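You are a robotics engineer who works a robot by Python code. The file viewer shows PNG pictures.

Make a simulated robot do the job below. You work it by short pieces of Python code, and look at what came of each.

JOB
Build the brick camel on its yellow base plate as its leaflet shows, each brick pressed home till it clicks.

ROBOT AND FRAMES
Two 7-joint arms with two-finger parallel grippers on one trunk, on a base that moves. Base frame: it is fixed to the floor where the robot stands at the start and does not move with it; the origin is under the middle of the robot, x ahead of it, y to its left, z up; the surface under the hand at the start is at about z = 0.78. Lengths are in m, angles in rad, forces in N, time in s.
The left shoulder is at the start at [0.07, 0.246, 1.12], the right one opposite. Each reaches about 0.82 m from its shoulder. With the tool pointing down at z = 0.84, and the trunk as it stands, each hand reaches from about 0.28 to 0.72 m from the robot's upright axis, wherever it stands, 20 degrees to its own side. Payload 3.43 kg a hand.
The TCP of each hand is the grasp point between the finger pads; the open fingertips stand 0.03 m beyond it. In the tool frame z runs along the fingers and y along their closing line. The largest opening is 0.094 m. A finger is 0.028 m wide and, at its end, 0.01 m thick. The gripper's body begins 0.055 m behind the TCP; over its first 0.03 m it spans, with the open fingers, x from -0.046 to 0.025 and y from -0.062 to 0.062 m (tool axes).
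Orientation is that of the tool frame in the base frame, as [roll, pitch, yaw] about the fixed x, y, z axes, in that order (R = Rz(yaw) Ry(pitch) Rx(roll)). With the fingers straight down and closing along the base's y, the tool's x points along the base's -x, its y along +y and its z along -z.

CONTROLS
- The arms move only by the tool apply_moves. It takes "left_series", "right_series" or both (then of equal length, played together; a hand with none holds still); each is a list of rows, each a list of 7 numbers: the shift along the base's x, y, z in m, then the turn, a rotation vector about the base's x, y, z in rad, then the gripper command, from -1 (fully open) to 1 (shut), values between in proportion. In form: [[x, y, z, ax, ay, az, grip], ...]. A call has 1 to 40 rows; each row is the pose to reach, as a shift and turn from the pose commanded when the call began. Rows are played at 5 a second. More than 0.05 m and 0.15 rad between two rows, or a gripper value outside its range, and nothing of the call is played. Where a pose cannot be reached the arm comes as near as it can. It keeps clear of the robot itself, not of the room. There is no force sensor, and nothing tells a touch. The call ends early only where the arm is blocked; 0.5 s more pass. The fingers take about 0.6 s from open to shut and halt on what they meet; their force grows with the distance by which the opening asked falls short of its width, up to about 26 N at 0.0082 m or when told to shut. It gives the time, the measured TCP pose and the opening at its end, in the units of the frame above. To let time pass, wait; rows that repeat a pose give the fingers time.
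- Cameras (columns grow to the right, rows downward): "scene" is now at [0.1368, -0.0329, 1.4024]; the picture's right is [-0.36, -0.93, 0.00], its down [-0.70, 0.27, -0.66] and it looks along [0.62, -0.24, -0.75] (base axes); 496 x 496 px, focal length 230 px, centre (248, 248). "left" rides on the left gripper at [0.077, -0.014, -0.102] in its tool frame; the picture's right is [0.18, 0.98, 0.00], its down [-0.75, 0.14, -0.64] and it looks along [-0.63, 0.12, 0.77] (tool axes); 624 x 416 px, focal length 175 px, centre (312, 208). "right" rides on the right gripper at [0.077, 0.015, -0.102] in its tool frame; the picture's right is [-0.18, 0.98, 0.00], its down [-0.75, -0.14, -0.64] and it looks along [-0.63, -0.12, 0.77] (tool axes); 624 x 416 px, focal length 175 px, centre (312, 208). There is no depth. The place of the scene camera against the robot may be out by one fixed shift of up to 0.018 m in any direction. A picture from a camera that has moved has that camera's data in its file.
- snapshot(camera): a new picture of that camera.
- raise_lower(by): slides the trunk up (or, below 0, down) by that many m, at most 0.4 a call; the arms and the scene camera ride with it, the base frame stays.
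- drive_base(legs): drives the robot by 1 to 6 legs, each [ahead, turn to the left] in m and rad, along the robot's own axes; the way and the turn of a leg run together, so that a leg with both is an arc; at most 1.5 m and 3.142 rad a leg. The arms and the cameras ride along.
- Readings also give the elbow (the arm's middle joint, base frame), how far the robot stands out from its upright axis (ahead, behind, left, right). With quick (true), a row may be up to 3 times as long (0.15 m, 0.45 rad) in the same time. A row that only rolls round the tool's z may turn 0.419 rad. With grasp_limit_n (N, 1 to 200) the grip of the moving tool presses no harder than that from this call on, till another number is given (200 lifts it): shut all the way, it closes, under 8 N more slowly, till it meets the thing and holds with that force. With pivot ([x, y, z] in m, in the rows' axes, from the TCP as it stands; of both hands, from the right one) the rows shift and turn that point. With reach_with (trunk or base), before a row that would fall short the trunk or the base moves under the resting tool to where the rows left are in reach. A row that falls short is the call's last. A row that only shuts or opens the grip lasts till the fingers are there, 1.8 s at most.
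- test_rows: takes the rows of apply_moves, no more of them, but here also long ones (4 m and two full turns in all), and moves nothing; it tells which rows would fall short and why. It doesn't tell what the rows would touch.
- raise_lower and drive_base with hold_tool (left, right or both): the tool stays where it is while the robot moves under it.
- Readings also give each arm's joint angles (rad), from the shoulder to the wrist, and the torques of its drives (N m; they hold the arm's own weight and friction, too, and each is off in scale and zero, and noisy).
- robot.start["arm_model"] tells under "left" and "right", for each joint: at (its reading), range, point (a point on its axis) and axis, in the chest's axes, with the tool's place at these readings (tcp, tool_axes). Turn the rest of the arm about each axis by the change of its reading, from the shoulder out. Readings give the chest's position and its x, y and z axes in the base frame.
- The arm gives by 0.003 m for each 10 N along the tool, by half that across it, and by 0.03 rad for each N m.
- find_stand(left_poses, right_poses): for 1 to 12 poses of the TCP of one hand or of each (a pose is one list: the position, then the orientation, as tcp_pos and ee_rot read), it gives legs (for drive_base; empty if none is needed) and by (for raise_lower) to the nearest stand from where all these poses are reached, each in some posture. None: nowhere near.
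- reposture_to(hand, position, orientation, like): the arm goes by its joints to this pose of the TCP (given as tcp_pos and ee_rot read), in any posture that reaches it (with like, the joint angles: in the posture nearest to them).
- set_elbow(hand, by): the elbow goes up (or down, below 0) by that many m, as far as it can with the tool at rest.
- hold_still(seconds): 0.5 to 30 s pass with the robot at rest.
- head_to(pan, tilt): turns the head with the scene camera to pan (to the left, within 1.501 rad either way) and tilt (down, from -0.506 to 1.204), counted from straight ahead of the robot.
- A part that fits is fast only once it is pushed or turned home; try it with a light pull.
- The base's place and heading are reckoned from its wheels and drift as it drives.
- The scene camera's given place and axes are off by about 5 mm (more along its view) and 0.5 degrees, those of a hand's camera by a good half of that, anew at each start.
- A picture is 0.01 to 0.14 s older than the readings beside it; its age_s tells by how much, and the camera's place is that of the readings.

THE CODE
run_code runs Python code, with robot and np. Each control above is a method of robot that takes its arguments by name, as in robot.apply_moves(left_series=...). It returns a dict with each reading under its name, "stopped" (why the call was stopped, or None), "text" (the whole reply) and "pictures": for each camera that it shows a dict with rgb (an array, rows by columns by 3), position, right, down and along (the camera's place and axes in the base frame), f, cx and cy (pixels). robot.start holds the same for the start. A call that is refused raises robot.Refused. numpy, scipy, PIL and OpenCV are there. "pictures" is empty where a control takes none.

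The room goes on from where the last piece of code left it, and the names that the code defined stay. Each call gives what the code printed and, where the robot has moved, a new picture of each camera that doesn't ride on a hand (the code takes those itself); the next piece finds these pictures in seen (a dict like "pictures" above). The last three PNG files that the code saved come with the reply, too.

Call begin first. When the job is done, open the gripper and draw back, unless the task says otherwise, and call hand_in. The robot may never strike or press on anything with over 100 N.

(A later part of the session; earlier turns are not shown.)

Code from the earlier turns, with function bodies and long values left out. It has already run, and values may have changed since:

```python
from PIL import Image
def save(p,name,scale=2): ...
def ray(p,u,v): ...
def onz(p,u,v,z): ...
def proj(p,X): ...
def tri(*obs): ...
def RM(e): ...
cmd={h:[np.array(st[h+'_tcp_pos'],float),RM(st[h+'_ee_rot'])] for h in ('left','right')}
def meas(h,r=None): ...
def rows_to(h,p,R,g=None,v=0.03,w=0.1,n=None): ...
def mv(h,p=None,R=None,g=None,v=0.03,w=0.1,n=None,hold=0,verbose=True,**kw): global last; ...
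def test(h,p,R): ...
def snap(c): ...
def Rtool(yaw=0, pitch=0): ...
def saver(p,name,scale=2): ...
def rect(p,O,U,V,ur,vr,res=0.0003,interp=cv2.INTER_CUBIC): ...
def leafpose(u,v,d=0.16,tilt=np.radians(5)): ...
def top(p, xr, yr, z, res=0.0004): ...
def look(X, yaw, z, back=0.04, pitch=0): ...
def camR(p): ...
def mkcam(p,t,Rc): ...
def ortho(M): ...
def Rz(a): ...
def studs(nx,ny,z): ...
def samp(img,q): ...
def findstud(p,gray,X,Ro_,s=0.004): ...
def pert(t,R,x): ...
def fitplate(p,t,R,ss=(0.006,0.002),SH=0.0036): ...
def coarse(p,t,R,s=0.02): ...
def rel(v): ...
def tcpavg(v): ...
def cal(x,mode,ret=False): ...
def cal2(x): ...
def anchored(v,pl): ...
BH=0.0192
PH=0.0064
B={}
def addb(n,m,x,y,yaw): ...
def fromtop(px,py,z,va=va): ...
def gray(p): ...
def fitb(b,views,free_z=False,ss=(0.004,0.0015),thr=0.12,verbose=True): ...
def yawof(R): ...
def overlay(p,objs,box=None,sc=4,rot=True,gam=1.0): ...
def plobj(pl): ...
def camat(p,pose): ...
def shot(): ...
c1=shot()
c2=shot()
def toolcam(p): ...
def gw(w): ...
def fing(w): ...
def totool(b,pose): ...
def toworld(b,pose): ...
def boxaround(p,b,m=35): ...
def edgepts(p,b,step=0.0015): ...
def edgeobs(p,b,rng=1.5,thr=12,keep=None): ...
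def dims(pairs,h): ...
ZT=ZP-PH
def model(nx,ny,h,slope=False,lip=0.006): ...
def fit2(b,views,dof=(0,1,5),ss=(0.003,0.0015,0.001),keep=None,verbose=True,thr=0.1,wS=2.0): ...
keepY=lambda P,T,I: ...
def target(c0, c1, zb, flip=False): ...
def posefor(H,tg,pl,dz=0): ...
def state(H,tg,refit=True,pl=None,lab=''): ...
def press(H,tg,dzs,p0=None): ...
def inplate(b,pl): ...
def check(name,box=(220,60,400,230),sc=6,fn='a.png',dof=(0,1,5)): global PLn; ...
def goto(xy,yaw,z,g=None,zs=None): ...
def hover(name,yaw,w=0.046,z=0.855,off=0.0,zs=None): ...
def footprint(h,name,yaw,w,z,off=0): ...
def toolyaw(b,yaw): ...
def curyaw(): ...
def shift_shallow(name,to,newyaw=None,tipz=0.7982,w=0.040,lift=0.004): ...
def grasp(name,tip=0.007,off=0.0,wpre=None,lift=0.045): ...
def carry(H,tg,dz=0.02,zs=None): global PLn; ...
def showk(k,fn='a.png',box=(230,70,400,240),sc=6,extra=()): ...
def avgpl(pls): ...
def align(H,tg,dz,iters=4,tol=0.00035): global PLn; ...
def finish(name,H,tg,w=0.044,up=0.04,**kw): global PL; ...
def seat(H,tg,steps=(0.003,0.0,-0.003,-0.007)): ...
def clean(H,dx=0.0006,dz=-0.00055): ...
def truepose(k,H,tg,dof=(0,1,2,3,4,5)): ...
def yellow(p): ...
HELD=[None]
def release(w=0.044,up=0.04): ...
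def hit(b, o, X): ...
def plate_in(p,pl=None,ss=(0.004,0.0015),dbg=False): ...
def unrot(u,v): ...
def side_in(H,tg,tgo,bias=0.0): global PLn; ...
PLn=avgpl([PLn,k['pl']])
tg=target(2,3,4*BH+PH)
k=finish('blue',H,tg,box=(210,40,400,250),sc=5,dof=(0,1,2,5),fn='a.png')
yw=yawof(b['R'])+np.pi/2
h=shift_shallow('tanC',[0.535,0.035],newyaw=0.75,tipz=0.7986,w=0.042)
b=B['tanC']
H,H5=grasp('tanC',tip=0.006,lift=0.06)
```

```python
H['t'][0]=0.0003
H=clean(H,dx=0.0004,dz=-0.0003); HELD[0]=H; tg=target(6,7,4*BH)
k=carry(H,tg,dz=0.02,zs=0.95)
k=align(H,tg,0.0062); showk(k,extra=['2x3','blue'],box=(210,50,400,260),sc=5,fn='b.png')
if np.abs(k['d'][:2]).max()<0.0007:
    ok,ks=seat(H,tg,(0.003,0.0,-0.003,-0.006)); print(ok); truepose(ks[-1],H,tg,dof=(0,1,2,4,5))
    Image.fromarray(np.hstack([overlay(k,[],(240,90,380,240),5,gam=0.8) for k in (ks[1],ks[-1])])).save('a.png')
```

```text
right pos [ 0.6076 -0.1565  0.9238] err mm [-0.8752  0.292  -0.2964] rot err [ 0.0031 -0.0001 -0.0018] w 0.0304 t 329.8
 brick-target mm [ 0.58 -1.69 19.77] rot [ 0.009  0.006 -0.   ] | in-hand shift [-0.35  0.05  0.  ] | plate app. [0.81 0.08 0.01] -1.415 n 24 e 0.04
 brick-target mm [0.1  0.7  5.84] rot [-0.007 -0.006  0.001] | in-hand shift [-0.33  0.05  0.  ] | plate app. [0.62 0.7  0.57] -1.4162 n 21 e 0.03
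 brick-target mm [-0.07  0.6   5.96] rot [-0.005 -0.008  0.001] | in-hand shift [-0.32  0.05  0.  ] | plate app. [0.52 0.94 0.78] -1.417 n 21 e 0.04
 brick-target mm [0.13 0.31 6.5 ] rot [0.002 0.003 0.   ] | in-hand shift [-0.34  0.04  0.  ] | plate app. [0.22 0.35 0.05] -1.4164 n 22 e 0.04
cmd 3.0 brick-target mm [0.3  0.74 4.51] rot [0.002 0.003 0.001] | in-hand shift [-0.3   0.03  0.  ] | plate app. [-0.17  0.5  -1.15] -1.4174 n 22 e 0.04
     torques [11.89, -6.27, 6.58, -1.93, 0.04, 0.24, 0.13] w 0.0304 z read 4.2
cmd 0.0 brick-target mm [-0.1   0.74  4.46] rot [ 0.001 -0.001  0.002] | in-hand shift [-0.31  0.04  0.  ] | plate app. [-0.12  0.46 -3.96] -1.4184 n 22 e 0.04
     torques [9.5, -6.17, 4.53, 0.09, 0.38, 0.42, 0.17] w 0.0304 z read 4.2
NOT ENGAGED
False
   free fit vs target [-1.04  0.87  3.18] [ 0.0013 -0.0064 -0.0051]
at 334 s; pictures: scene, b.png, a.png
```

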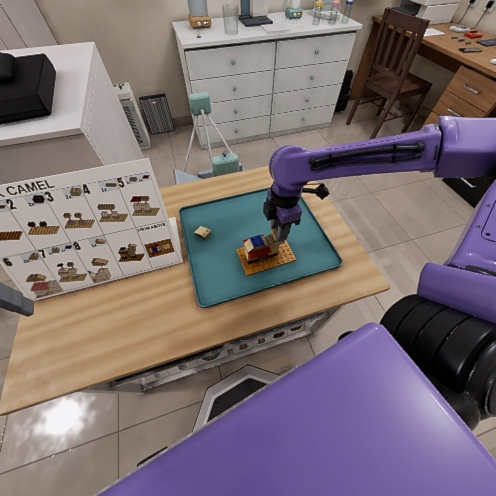

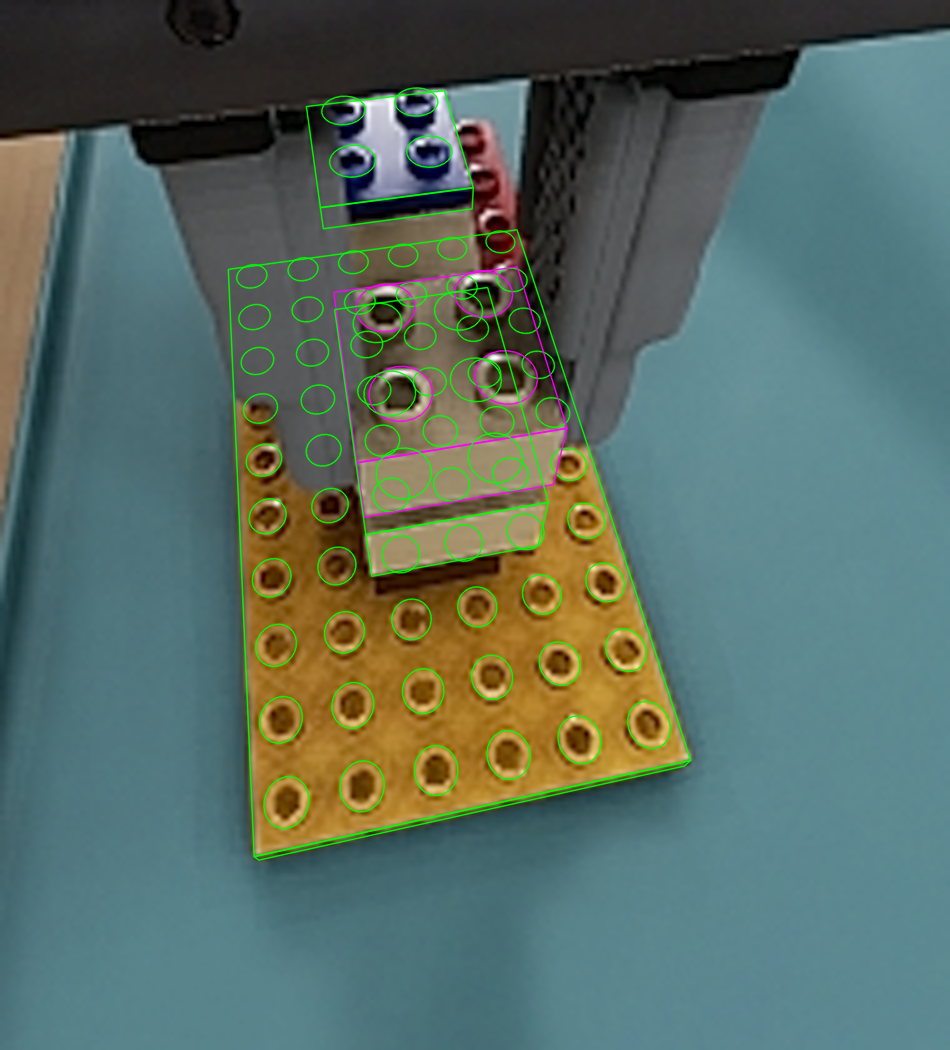

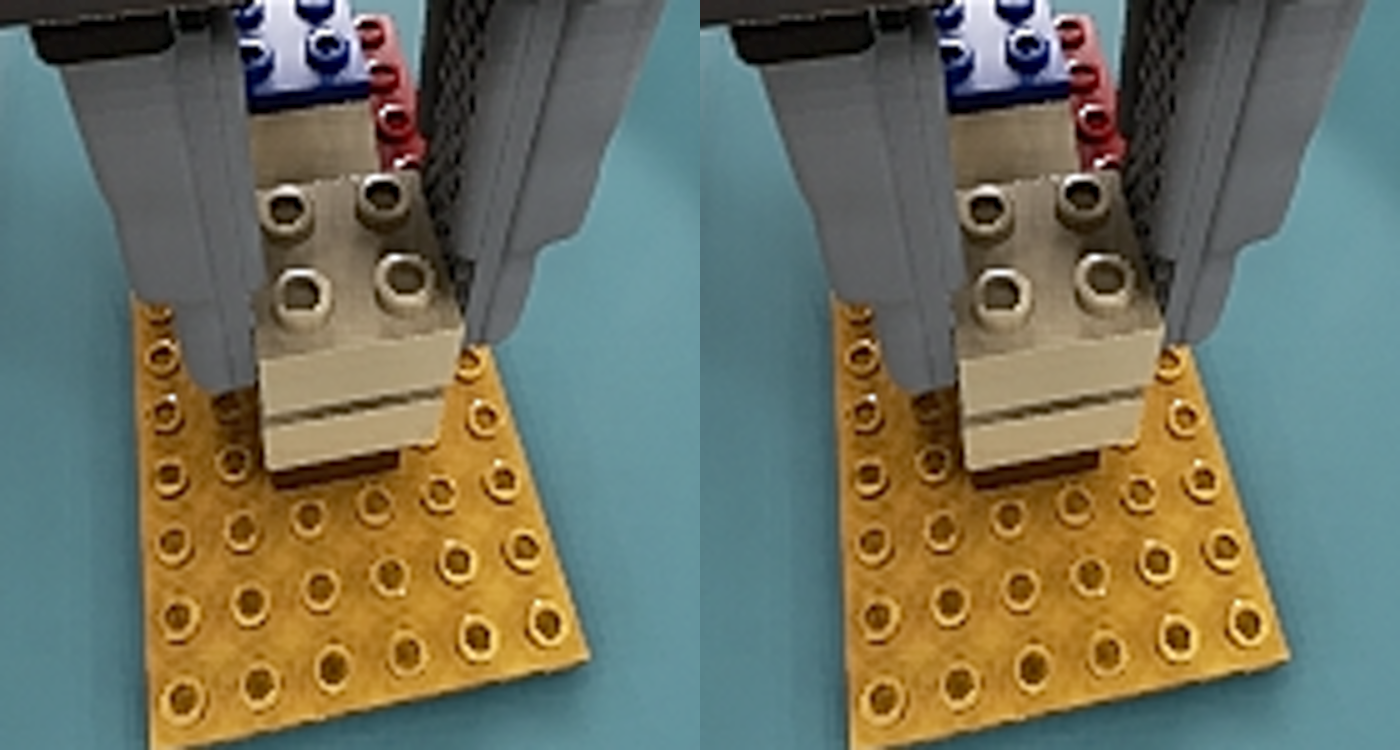

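```python
def engage(H,tg,tries=4,bias=(0,0)):
    global PLn
    for i in range(tries):
        p,R=posefor(H,tg,PLn,0.0058); mv('right',p,R,v=0.003,hold=1,verbose=False)
        k=state(H,tg,lab='above')
        p,R=posefor(H,tg,PLn,0.0022); mv('right',p,R,v=0.002,hold=1,verbose=False)
        k=state(H,tg,lab='touch')
        if k['d'][2]<0.0039: return True,k
        PLn=[PLn[0]-PLn[1]@np.array([k['d'][0],k['d'][1],0])*0.9,PLn[1]]
    return False,k
PLn=[PLn[0]-PLn[1]@np.array([0.0,0.00055,0]),PLn[1]]
mv('right',cmd['right'][0]+[0,0,0.006],v=0.003,hold=1,verbose=False)
ok,k=engage(H,tg); print(ok)
if ok:
    ks=press(H,tg,[0.0,-0.003,-0.006]); truepose(ks[-1],H,tg,dof=(0,1,2,4,5))
    Image.fromarray(np.hstack([overlay(k,[],(240,90,380,240),5,gam=0.8) for k in (ks[0],ks[-1])])).save('a.png')
```

```text
above brick-target mm [ 0.03 -0.27  6.45] rot [ 0.003  0.004 -0.   ] | in-hand shift [-0.28  0.04  0.  ] | plate app. [ 0.2   0.17 -0.33] -1.416 n 22 e 0.03
touch brick-target mm [ 0.44 -0.14  3.73] rot [0.001 0.002 0.003] | in-hand shift [-0.32  0.02  0.  ] | plate app. [ 0.18  0.82 -1.12] -1.4193 n 21 e 0.04
True
cmd 0.0 brick-target mm [ 0.45 -0.21  3.53] rot [0.003 0.001 0.004] | in-hand shift [-0.31  0.03  0.  ] | plate app. [ 0.1   0.85 -3.11] -1.4196 n 21 e 0.04
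     torques [10.56, -7.06, 5.78, -1.94, 0.04, 0.23, 0.15] w 0.0304 z read 2.6
cmd -3.0 brick-target mm [0.63 0.08 0.37] rot [0.    0.004 0.004] | in-hand shift [-0.33  0.08  0.  ] | plate app. [ 0.09  0.78 -3.06] -1.4199 n 20 e 0.02
     torques [10.54, -6.26, 5.23, -1.53, -0.06, 0.39, 0.15] w 0.0304 z read 0.0
cmd -6.0 brick-target mm [ 0.48 -0.13  0.22] rot [0.004 0.003 0.003] | in-hand shift [-0.26  0.08  0.  ] | plate app. [-0.03  0.75 -5.85] -1.4186 n 20 e 0.03
     torques [6.55, -6.94, 3.79, -0.91, 0.25, 0.56, 0.11] w 0.0304 z read 0.0
   free fit vs target [-1.31  0.08 -1.61] [ 0.004   0.0182 -0.0053]
at 338 s; pictures: scene, a.png
```

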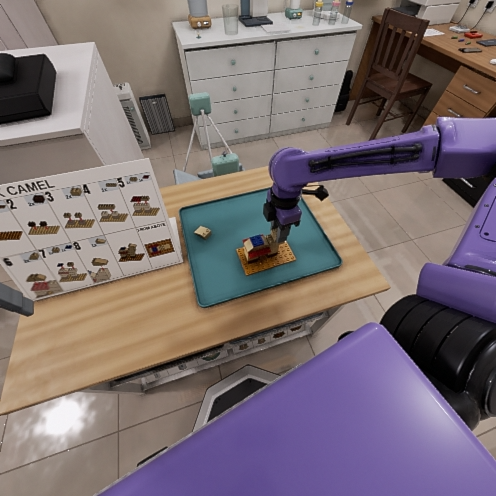

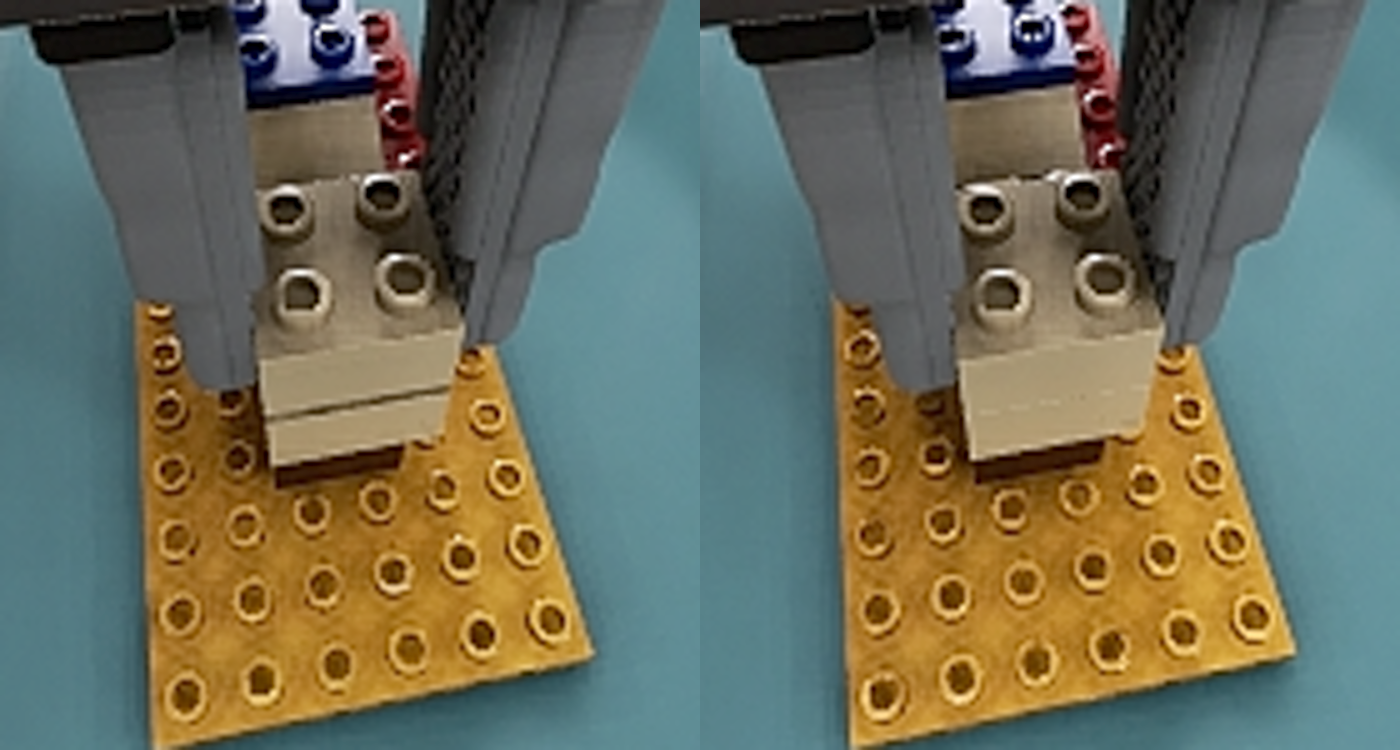

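```python
ks=press(H,tg,[-0.0075])
k=finish('tanC',H,tg,box=(210,40,400,250),sc=5,dof=(0,1,2,5),fn='a.png'); plate_in(k,PLn,dbg=True)
b=B['head']; yw=yawof(b['R'])
goto([0.72,0.0],yw,0.87,g=gw(0.042),zs=0.965)
h=shot(); B['head']=fit2(b,[h],ss=(0.005,0.0015,0.001)); saver(h,'b.png')
# leaflet edge: planes through two camera positions
def edgeplane(p,a,b_):
    o,d1=ray(p,*a); o,d2=ray(p,*b_); n=np.cross(d1,d2); return n/np.linalg.norm(n),o
```

```text
cmd -7.5 brick-target mm [ 0.54 -0.12  0.26] rot [0.004 0.003 0.003] | in-hand shift [-0.35  0.07  0.  ] | plate app. [-0.01  0.76 -7.41] -1.419 n 20 e 0.04
     torques [5.2, -6.48, 3.41, -0.59, 0.4, 0.56, 0.1] w 0.0304 z read 0.0
right pos [ 0.6095 -0.1564  0.9435] err mm [ 0.5246 -0.2307 -0.5699] rot err [ 0.0026 -0.0061  0.0001] w 0.0449 t 342.2
plate [0.03 0.3  0.67] -1.4194 32 0.05 | tanC off mm [-0.3  -0.01 -0.54] [ 0.    -0.    -0.002]
    None 22 [ 0.01 -0.  ] [0.11 0.07]
    blue 4 [ 0.03 -0.02] [0.27 0.11]
    red 2 [0.1  0.03] [0.09 0.01]
    tanC 4 [-0.03 -0.02] [0.05 0.05]
right pos [ 0.7211 -0.0017  0.8693] err mm [ 1.1 -1.7 -0.7] rot err [ 0.0032 -0.0011  0.0019] w 0.0417 t 346.3
  studs 1 med 0.29 edges 93 med 0.35 t [724.51  57.7  785.2 ] rpy [0.     0.     0.6832]
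at 346 s; pictures: scene, a.png, b.png
```

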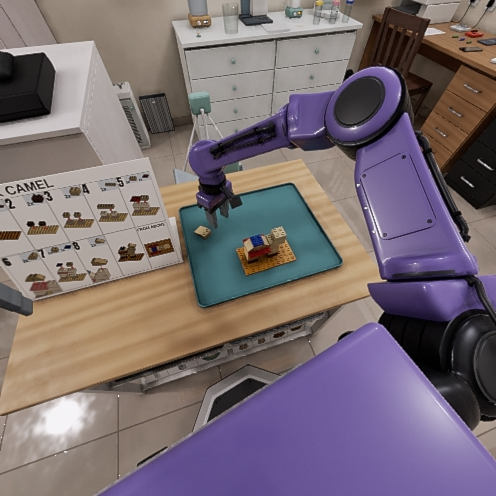

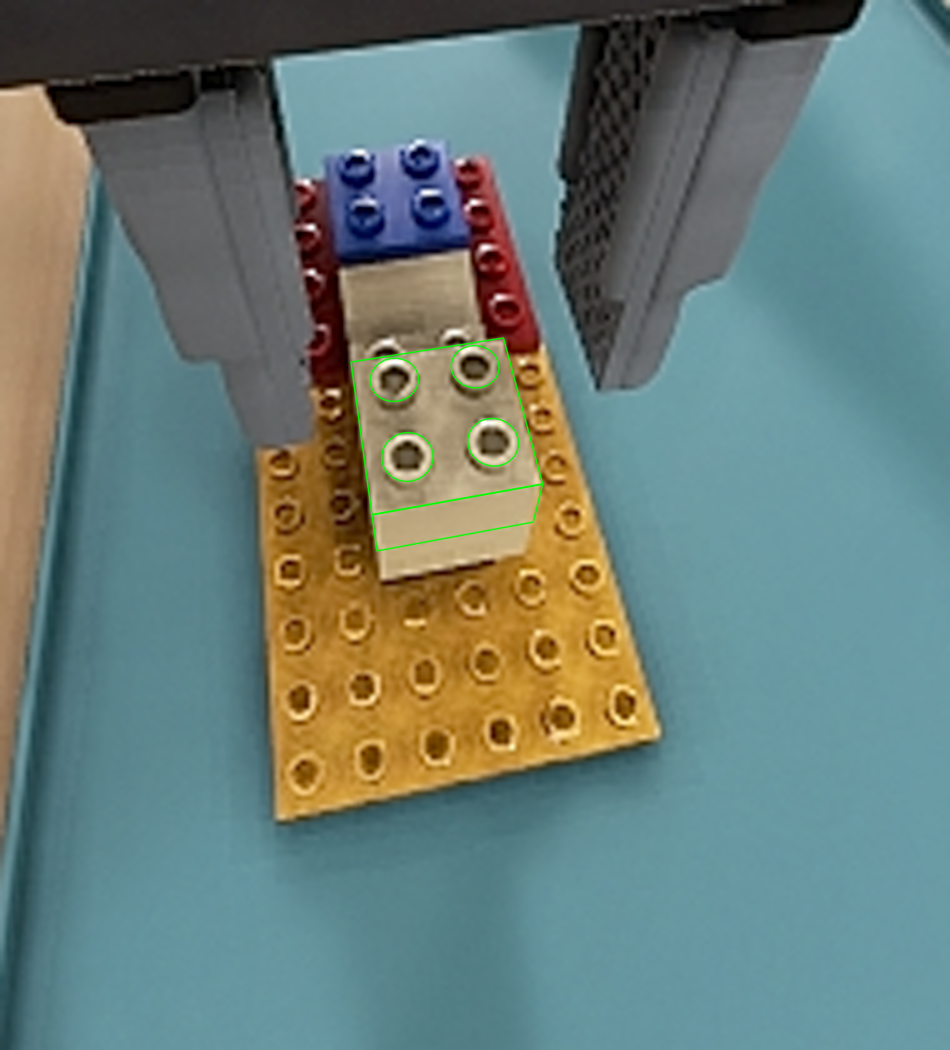

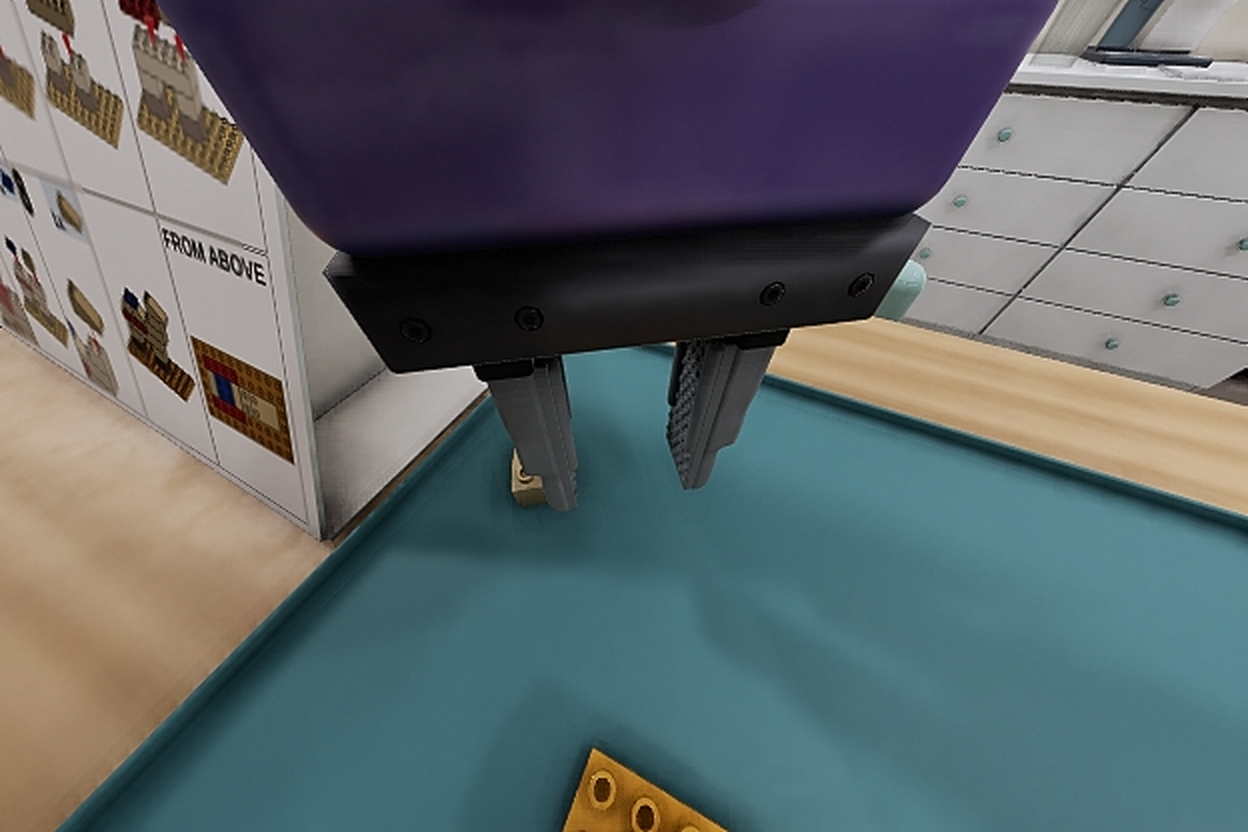

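```python
B['head']['R']=Rz(0.7547); B['head']['t']=np.array([0.7249,0.0579,ZT])
n1,o1=edgeplane(h,unrot(322,540),unrot(281,190)); n2,o2=edgeplane(c1,unrot(786,447),unrot(1248,88))
ed=[]
for z in (0.80,0.88,0.95,1.02):
    xy=np.linalg.solve([n1[:2],n2[:2]],[n1@o1-n1[2]*z,n2@o2-n2[2]*z]); print(z,xy); ed.append(xy)
if min(e[1] for e in ed[1:])>0.127:
    b=B['head']; c=b['t']+b['R'][:,0]*-0.008
    mv('right',[c[0],c[1]-0.015,0.855],v=0.015,hold=1)
    h=shot(); saver(h,'b.png'); s=snap('scene')
    B['head']=fit2(b,[h],ss=(0.005,0.0015,0.001))
    Image.fromarray(s['rgb'][120:270,120:270]).resize((1050,1050),Image.LANCZOS).save('a.png')
```

```text
0.8 [0.6387 0.1396]
0.88 [0.6898 0.1539]
0.95 [0.7344 0.1663]
1.02 [0.779  0.1788]
right pos [0.7199 0.0363 0.8555] err mm [ 0.8278 -1.1194  0.5   ] rot err [ 0.0025 -0.0018 -0.0001] w 0.0417 t 347.5
  studs 2 med 0.08 edges 121 med 0.14 t [723.72  59.52 785.2 ] rpy [0.     0.     0.7603]
at 347 s; pictures: scene, b.png, a.png
```

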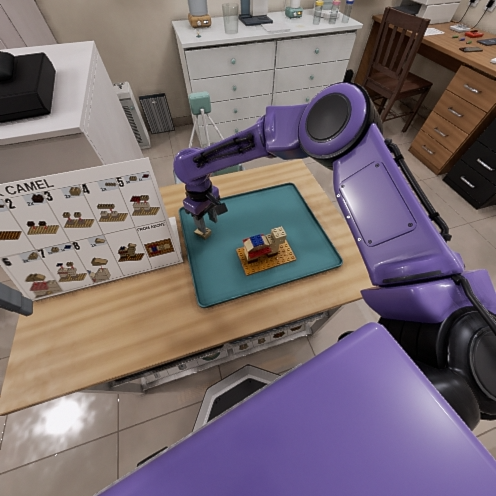

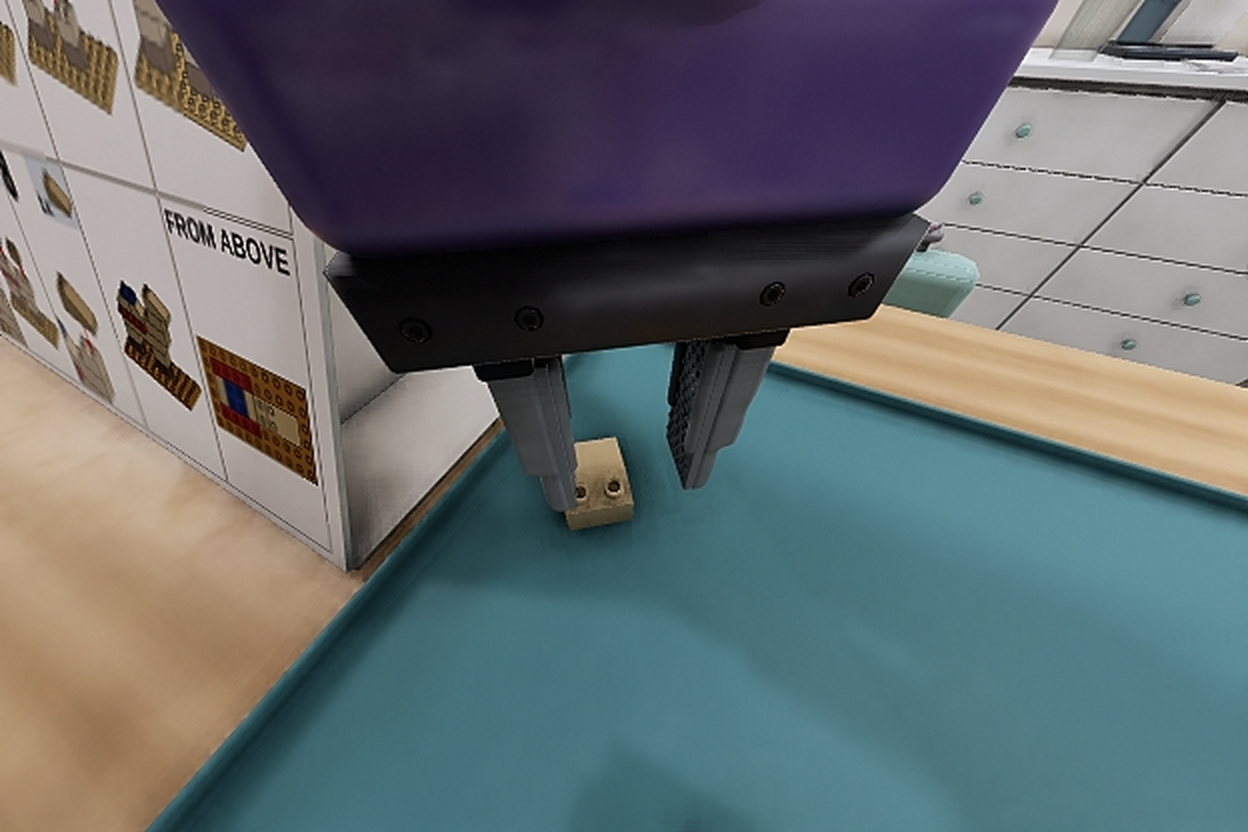

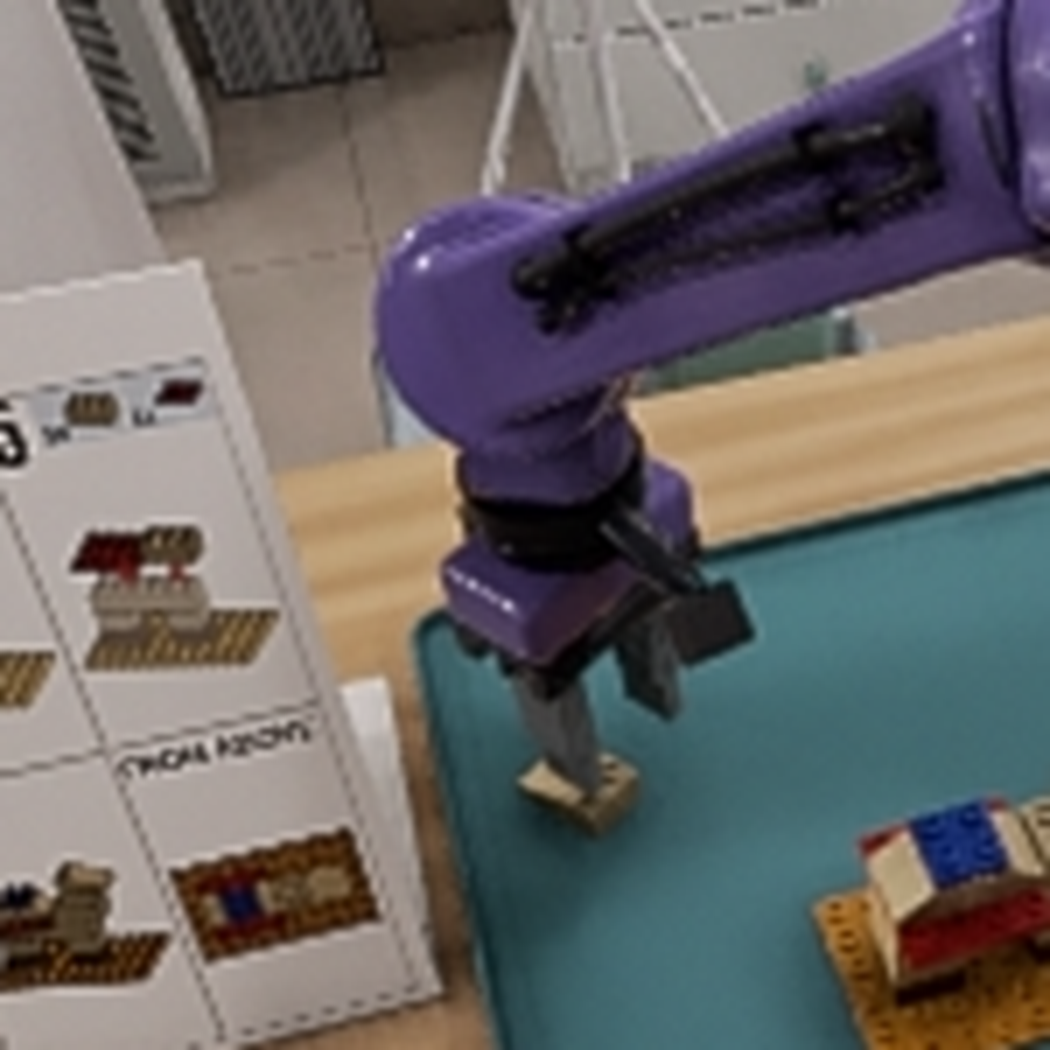

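```python
H,H5=grasp('head',tip=0.005,off=-0.008,lift=0.02)
yw2=-0.5
mv('right',[0.75,-0.06,cmd['right'][0][2]],v=0.02)
mv('right',[0.76,-0.09,cmd['right'][0][2]],Rtool(yw2),v=0.02,w=0.12)
mv('right',[0.76,-0.09,ZT+0.035-0.0002],v=0.004,hold=2)
B['head']=toworld(H,cmd['right']); B['head']['t'][2]=ZT; B['head']['R']=Rz(yawof(B['head']['R']))
release(0.044,0.045)
b=B['head']; yw=yawof(b['R'])+np.pi
h=hover('head',yw,0.044,z=0.856,off=-0.008,zs=0.91)
Image.fromarray(overlay(h,[B['head']],(200,70,420,230),6,gam=0.8)).save('b.png')
```

```text
right pos [0.7185 0.0541 0.8204] err mm [0.5743 0.0961 0.2036] rot err [ 0.0032 -0.0011 -0.0038] w 0.0417 t 349.6
  studs 2 med 0.47 edges 51 med 0.24 t [724.13  59.24 785.2 ] rpy [0.     0.     0.7713]
right pos [0.7186 0.0542 0.8201] err mm [ 0.6743  0.1961 -0.0964] rot err [ 0.0046 -0.0025 -0.0038] w 0.0303 t 352.2
  studs 2 med 0.14 edges 50 med 0.37 t [-8.23 -0.51 35.  ] rpy [-3.1416  0.     -3.0942]
right pos [0.7192 0.0528 0.8401] err mm [ 1.2743 -1.2039 -0.0964] rot err [ 0.0032 -0.0011 -0.0038] w 0.0303 t 354.1
  studs 2 med 0.21 edges 52 med 0.18 t [-8.4   0.11 35.  ] rpy [-3.1416  0.     -3.1355]
  studs 2 med 0.39 edges 51 med 0.09 t [-7.8   0.33 33.88] rpy [-3.1416 -0.0002 -3.1348]
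right pos [ 0.7508 -0.0592  0.8411] err mm [0.8    0.8    0.9036] rot err [ 0.0046 -0.0025 -0.0038] w 0.0303 t 355.9
right pos [ 0.7591 -0.0909  0.8392] err mm [-0.9    -0.9    -0.9964] rot err [ 0.0023 -0.0012  0.0024] w 0.0303 t 358.7
right pos [ 0.761  -0.0901  0.8193] err mm [ 1.     -0.1    -0.6964] rot err [ 0.0005 -0.0003  0.0004] w 0.0303 t 360.4
right pos [ 0.7606 -0.0897  0.8631] err mm [ 0.6     0.3    -1.8964] rot err [-0.0004 -0.002   0.0004] w 0.0435 t 363.5
right pos [ 0.7611 -0.0893  0.8553] err mm [ 0.6677  0.752  -0.7   ] rot err [-0.0028 -0.0018 -0.0029] w 0.0435 t 371.6
  studs 2 med 0.06 edges 124 med 0.13 t [767.06 -94.69 785.2 ] rpy [ 0.      0.     -0.5026]
moved mm [-0.37 -0.76  0.  ]
at 372 s; pictures: scene, g.png, b.png
```

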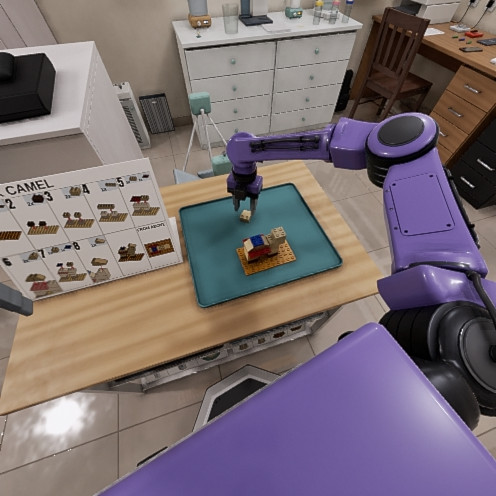

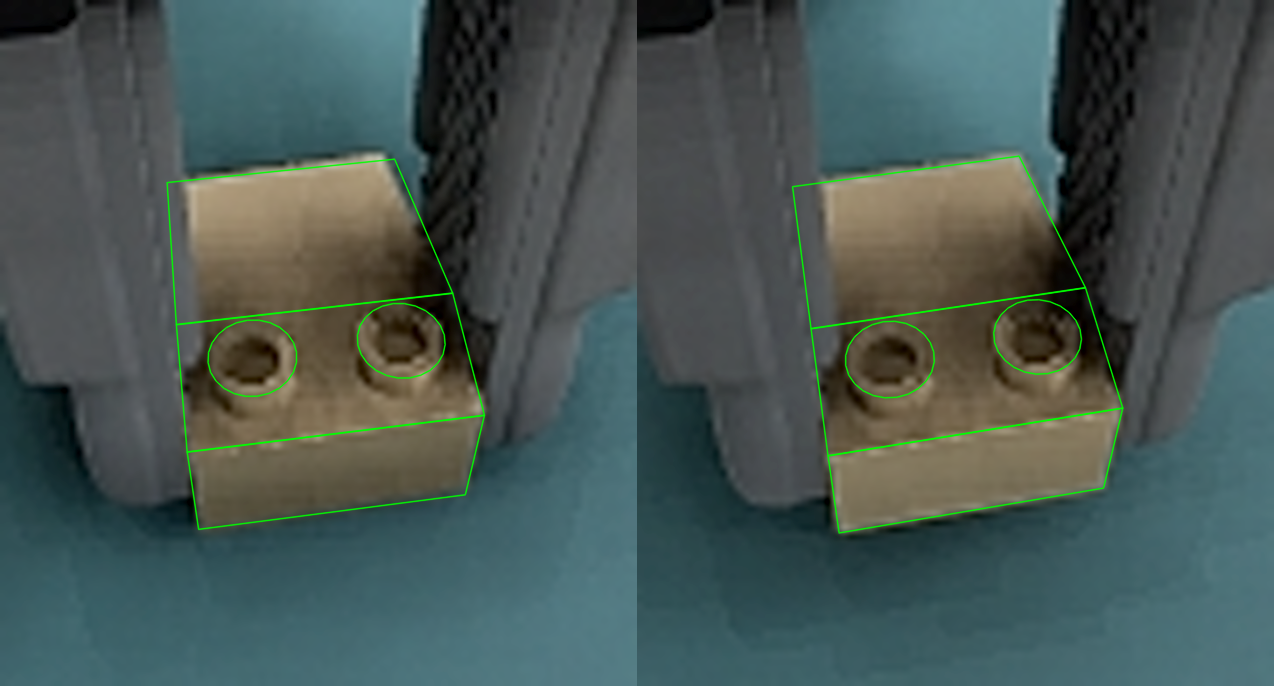

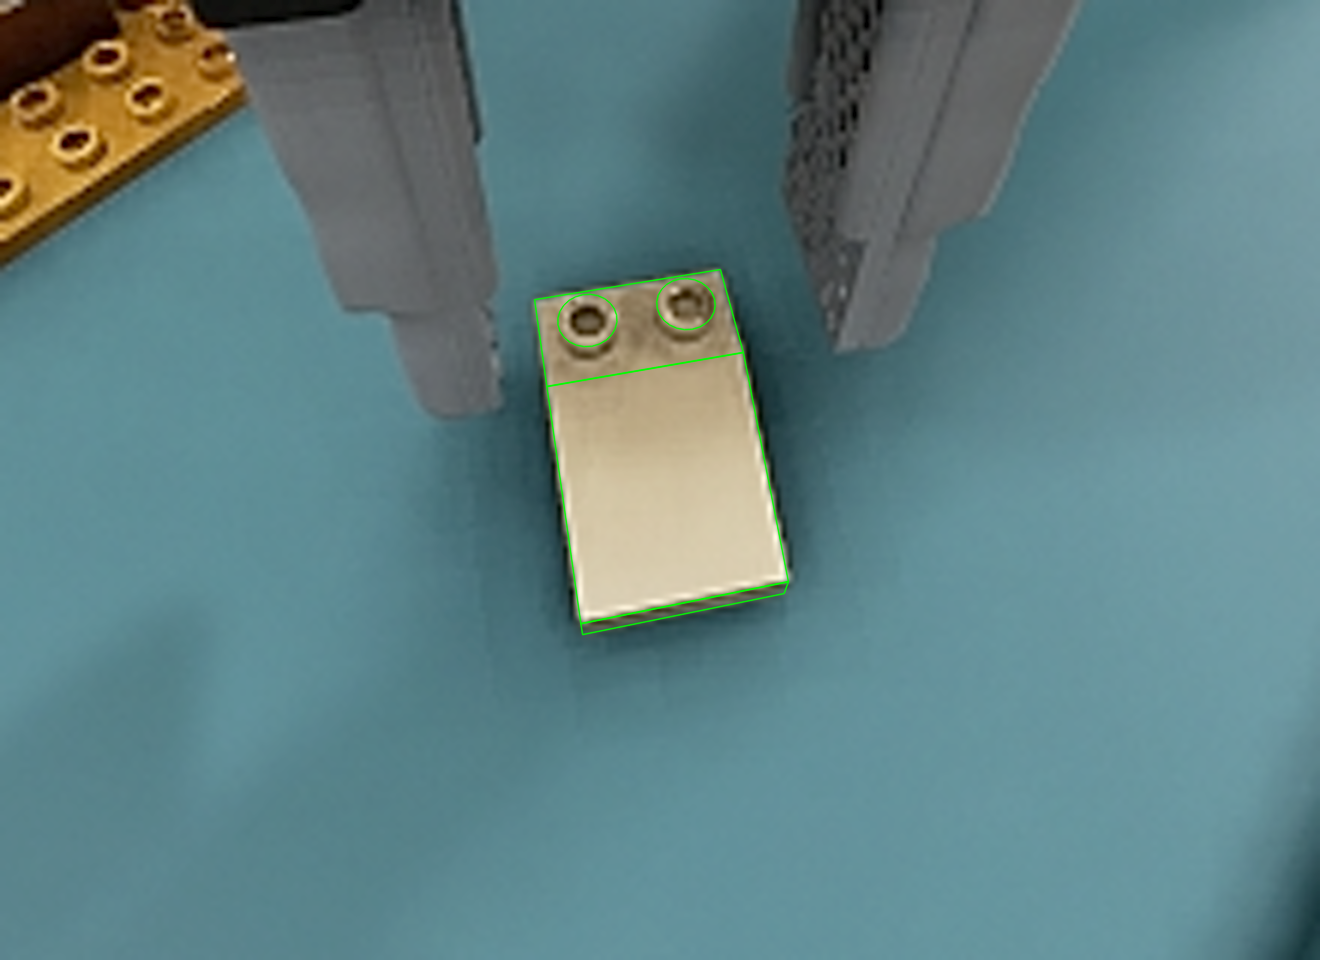

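```python
B['head']['m']=model(3,2,BH,True,lip=0.0068)
H,H5=grasp('head',tip=0.004,off=-0.009,lift=0.06)
H=clean(H,dx=0.00035,dz=-0.0004); HELD[0]=H; tg=target(6,8,5*BH)
k=carry(H,tg,dz=0.02,zs=0.965)
k=align(H,tg,0.0065); showk(k,extra=['tanC','blue'],box=(210,50,400,260),sc=5,fn='b.png')
```

```text
right pos [ 0.7601 -0.0907  0.8182] err mm [ 0.9277 -0.3439 -0.9964] rot err [-0.001  -0.0006  0.0026] w 0.0435 t 373.4
  studs 2 med 0.06 edges 58 med 0.11 t [766.77 -94.04 785.2 ] rpy [ 0.      0.     -0.5092]
right pos [ 0.7603 -0.0907  0.8185] err mm [ 1.1277 -0.3439 -0.6964] rot err [-0.001  -0.0006  0.0026] w 0.0307 t 376.0
  studs 2 med 0.16 edges 50 med 0.12 t [ 8.42  0.26 34.  ] rpy [3.1416 0.     0.004 ]
right pos [ 0.7585 -0.091   0.8797] err mm [-0.6723 -0.6439  0.5036] rot err [ 0.     -0.0012  0.0016] w 0.0307 t 378.3
  studs 2 med 0.09 edges 44 med 0.1 t [ 8.46  0.29 34.  ] rpy [3.1416 0.     0.0071]
  studs 2 med 0.09 edges 49 med 0.15 t [10.2  -0.33 33.33] rpy [3.1408 0.1586 0.0031]
right pos [ 0.6083 -0.1558  0.9423] err mm [-0.0583  0.602   1.1036] rot err [0.0009 0.0007 0.0024] w 0.0307 t 382.2
 brick-target mm [ 0.56 -1.81 19.39] rot [0.005 0.008 0.001] | in-hand shift [-0.08 -0.09  0.  ] | plate app. [ 1.31 -0.2   0.27] -1.4207 n 23 e 0.04
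 brick-target mm [-0.53  0.79  6.62] rot [ 0.001 -0.006  0.002] | in-hand shift [-0.22  0.14  0.  ] | plate app. [ 0.54 -0.21  0.4 ] -1.4229 n 22 e 0.05
 brick-target mm [-0.49  0.55  6.52] rot [ 0.002 -0.007 -0.007] | in-hand shift [-0.2   0.11  0.  ] | plate app. [-0.15 -0.14  0.6 ] -1.4145 n 22 e 0.05
 brick-target mm [0.93 0.32 6.29] rot [ 0.002 -0.004 -0.008] | in-hand shift [-0.19  0.01  0.  ] | plate app. [-0.5   0.97  0.79] -1.4114 n 23 e 0.04
 brick-target mm [ 0.93 -0.55  7.41] rot [-0.005  0.002  0.002] | in-hand shift [-0.23  0.11  0.  ] | plate app. [ 0.98  1.09 -0.41] -1.4183 n 23 e 0.06
at 385 s; pictures: scene, g.png, b.png
```

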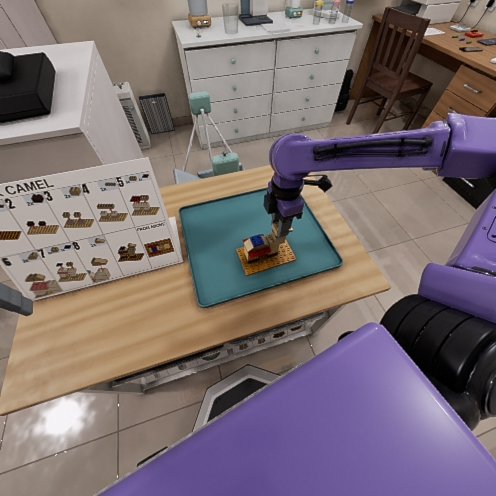

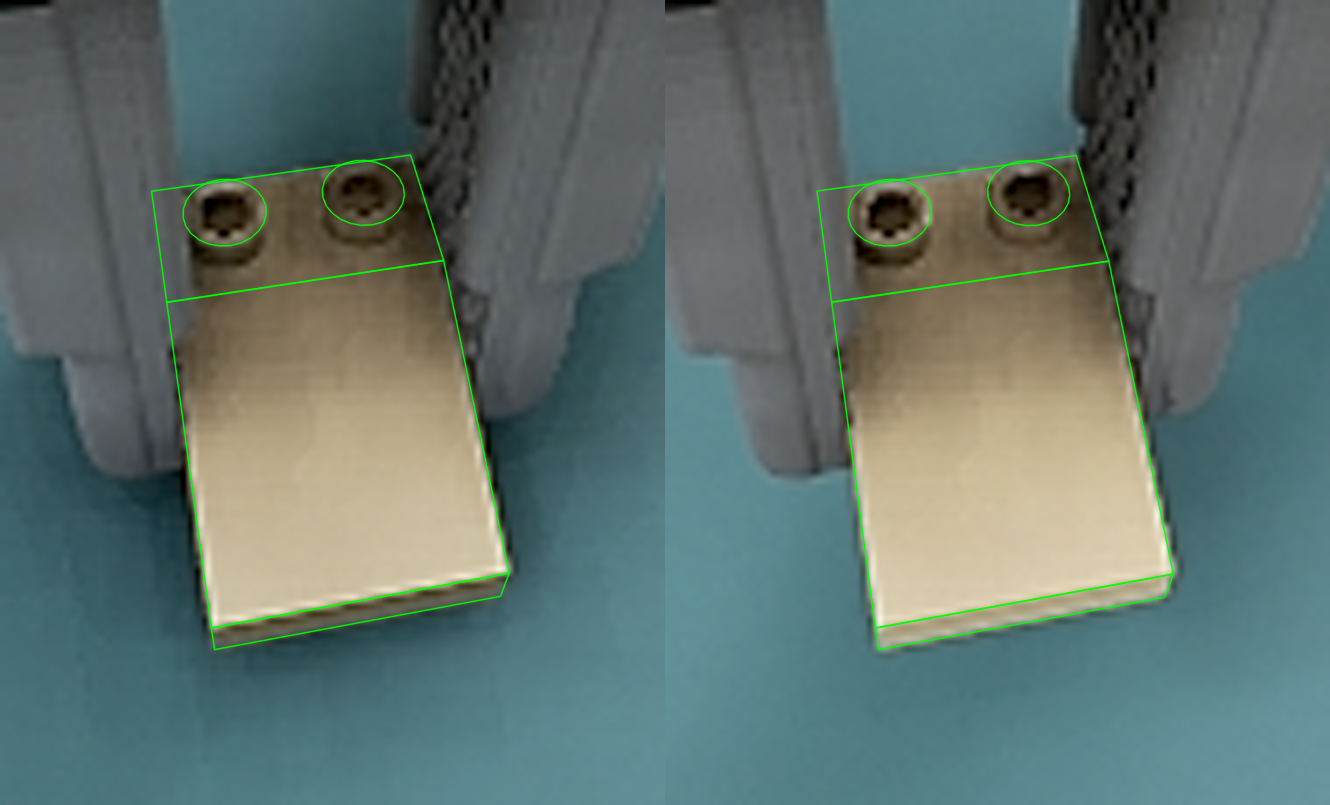

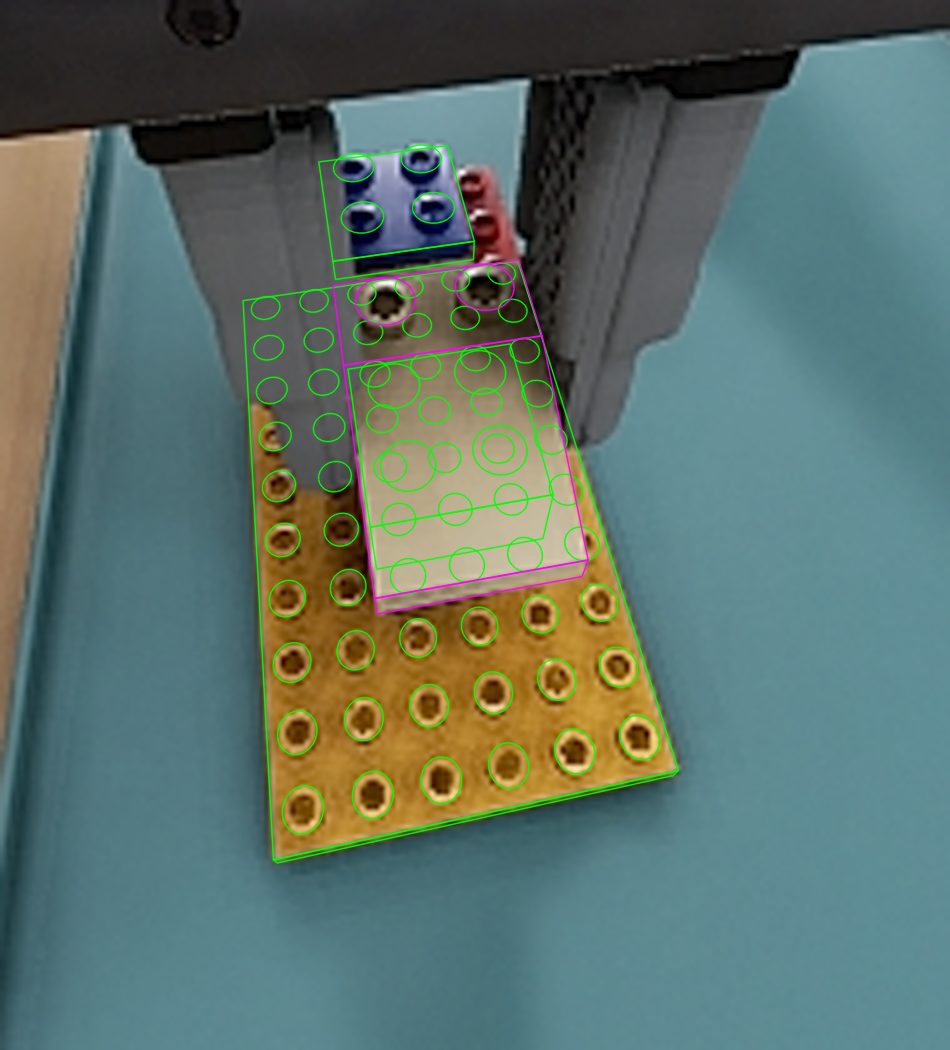

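```python
def level(pl,ref):
    X=pl[0]+pl[1]@ref; R=Rz(yawof(pl[1])); return [X-R@ref,R]
PLn=level(avgpl([PLn,k['pl']]),tg[0]); hist=[]
for i in range(3):
    p,R=posefor(H,tg,PLn,0.0075-0.0005*i); mv('right',p,R,v=0.003,hold=1,verbose=False); k=state(H,tg); hist.append(level(k['pl'],tg[0]))
    PLn=level(avgpl(hist),tg[0])
ok,k=engage(H,tg); print(ok)
if ok:
    ks=press(H,tg,[0.0,-0.003,-0.006])
    Image.fromarray(np.hstack([overlay(k,[],(240,90,380,240),5,gam=0.8) for k in (ks[0],ks[-1])])).save('a.png')
```

```text
brick-target mm [0.01 0.01 6.92] rot [0.004 0.008 0.002] | in-hand shift [-0.21  0.01  0.  ] | plate app. [0.7  0.18 0.26] -1.4185 n 24 e 0.04
 brick-target mm [-0.5  -0.07  6.95] rot [0.007 0.003 0.001] | in-hand shift [-0.22  0.01  0.  ] | plate app. [0.51 0.03 0.48] -1.4195 n 24 e 0.03
 brick-target mm [-0.5   0.03  6.92] rot [0.006 0.003 0.001] | in-hand shift [-0.22  0.05  0.  ] | plate app. [ 0.55 -0.18  0.05] -1.4198 n 24 e 0.03
above brick-target mm [-0.41  0.18  5.92] rot [0.005 0.003 0.001] | in-hand shift [-0.2   0.06  0.  ] | plate app. [ 0.49 -0.31  0.2 ] -1.4203 n 24 e 0.05
touch brick-target mm [0.09 0.74 4.26] rot [0.    0.006 0.004] | in-hand shift [-0.19  0.08  0.  ] | plate app. [ 0.52 -0.06 -1.85] -1.4231 n 22 e 0.04
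above brick-target mm [ 0.29 -0.67  5.74] rot [0.006 0.012 0.001] | in-hand shift [-0.19  0.06  0.  ] | plate app. [ 0.65 -0.41  0.02] -1.4206 n 23 e 0.04
touch brick-target mm [ 0.48 -0.49  3.76] rot [0.005 0.009 0.002] | in-hand shift [-0.23  0.03  0.  ] | plate app. [ 0.47  0.11 -1.47] -1.4208 n 23 e 0.03
True
cmd 0.0 brick-target mm [-0.54 -0.39  2.91] rot [ 0.007 -0.002  0.001] | in-hand shift [-0.21  0.14  0.  ] | plate app. [ 0.19  0.11 -2.39] -1.4203 n 23 e 0.04
     torques [10.04, -7.01, 5.48, -1.82, 0.02, 0.28, 0.07] w 0.0307 z read 2.3
cmd -3.0 brick-target mm [ 0.89 -0.8   0.9 ] rot [0.013 0.013 0.001] | in-hand shift [-0.2   0.05  0.  ] | plate app. [ 0.07  0.09 -3.97] -1.4201 n 19 e 0.03
     torques [9.11, -6.93, 5.17, -1.55, 0.09, 0.25, 0.11] w 0.0307 z read 0.4
cmd -6.0 brick-target mm [ 0.86 -0.77  0.25] rot [0.012 0.011 0.001] | in-hand shift [-0.18  0.08  0.  ] | plate app. [ 0.06  0.29 -6.23] -1.4204 n 15 e 0.04
     torques [6.86, -6.92, 4.19, -1.35, 0.18, 0.37, 0.1] w 0.0307 z read -0.6
at 391 s; pictures: scene, a.png
```

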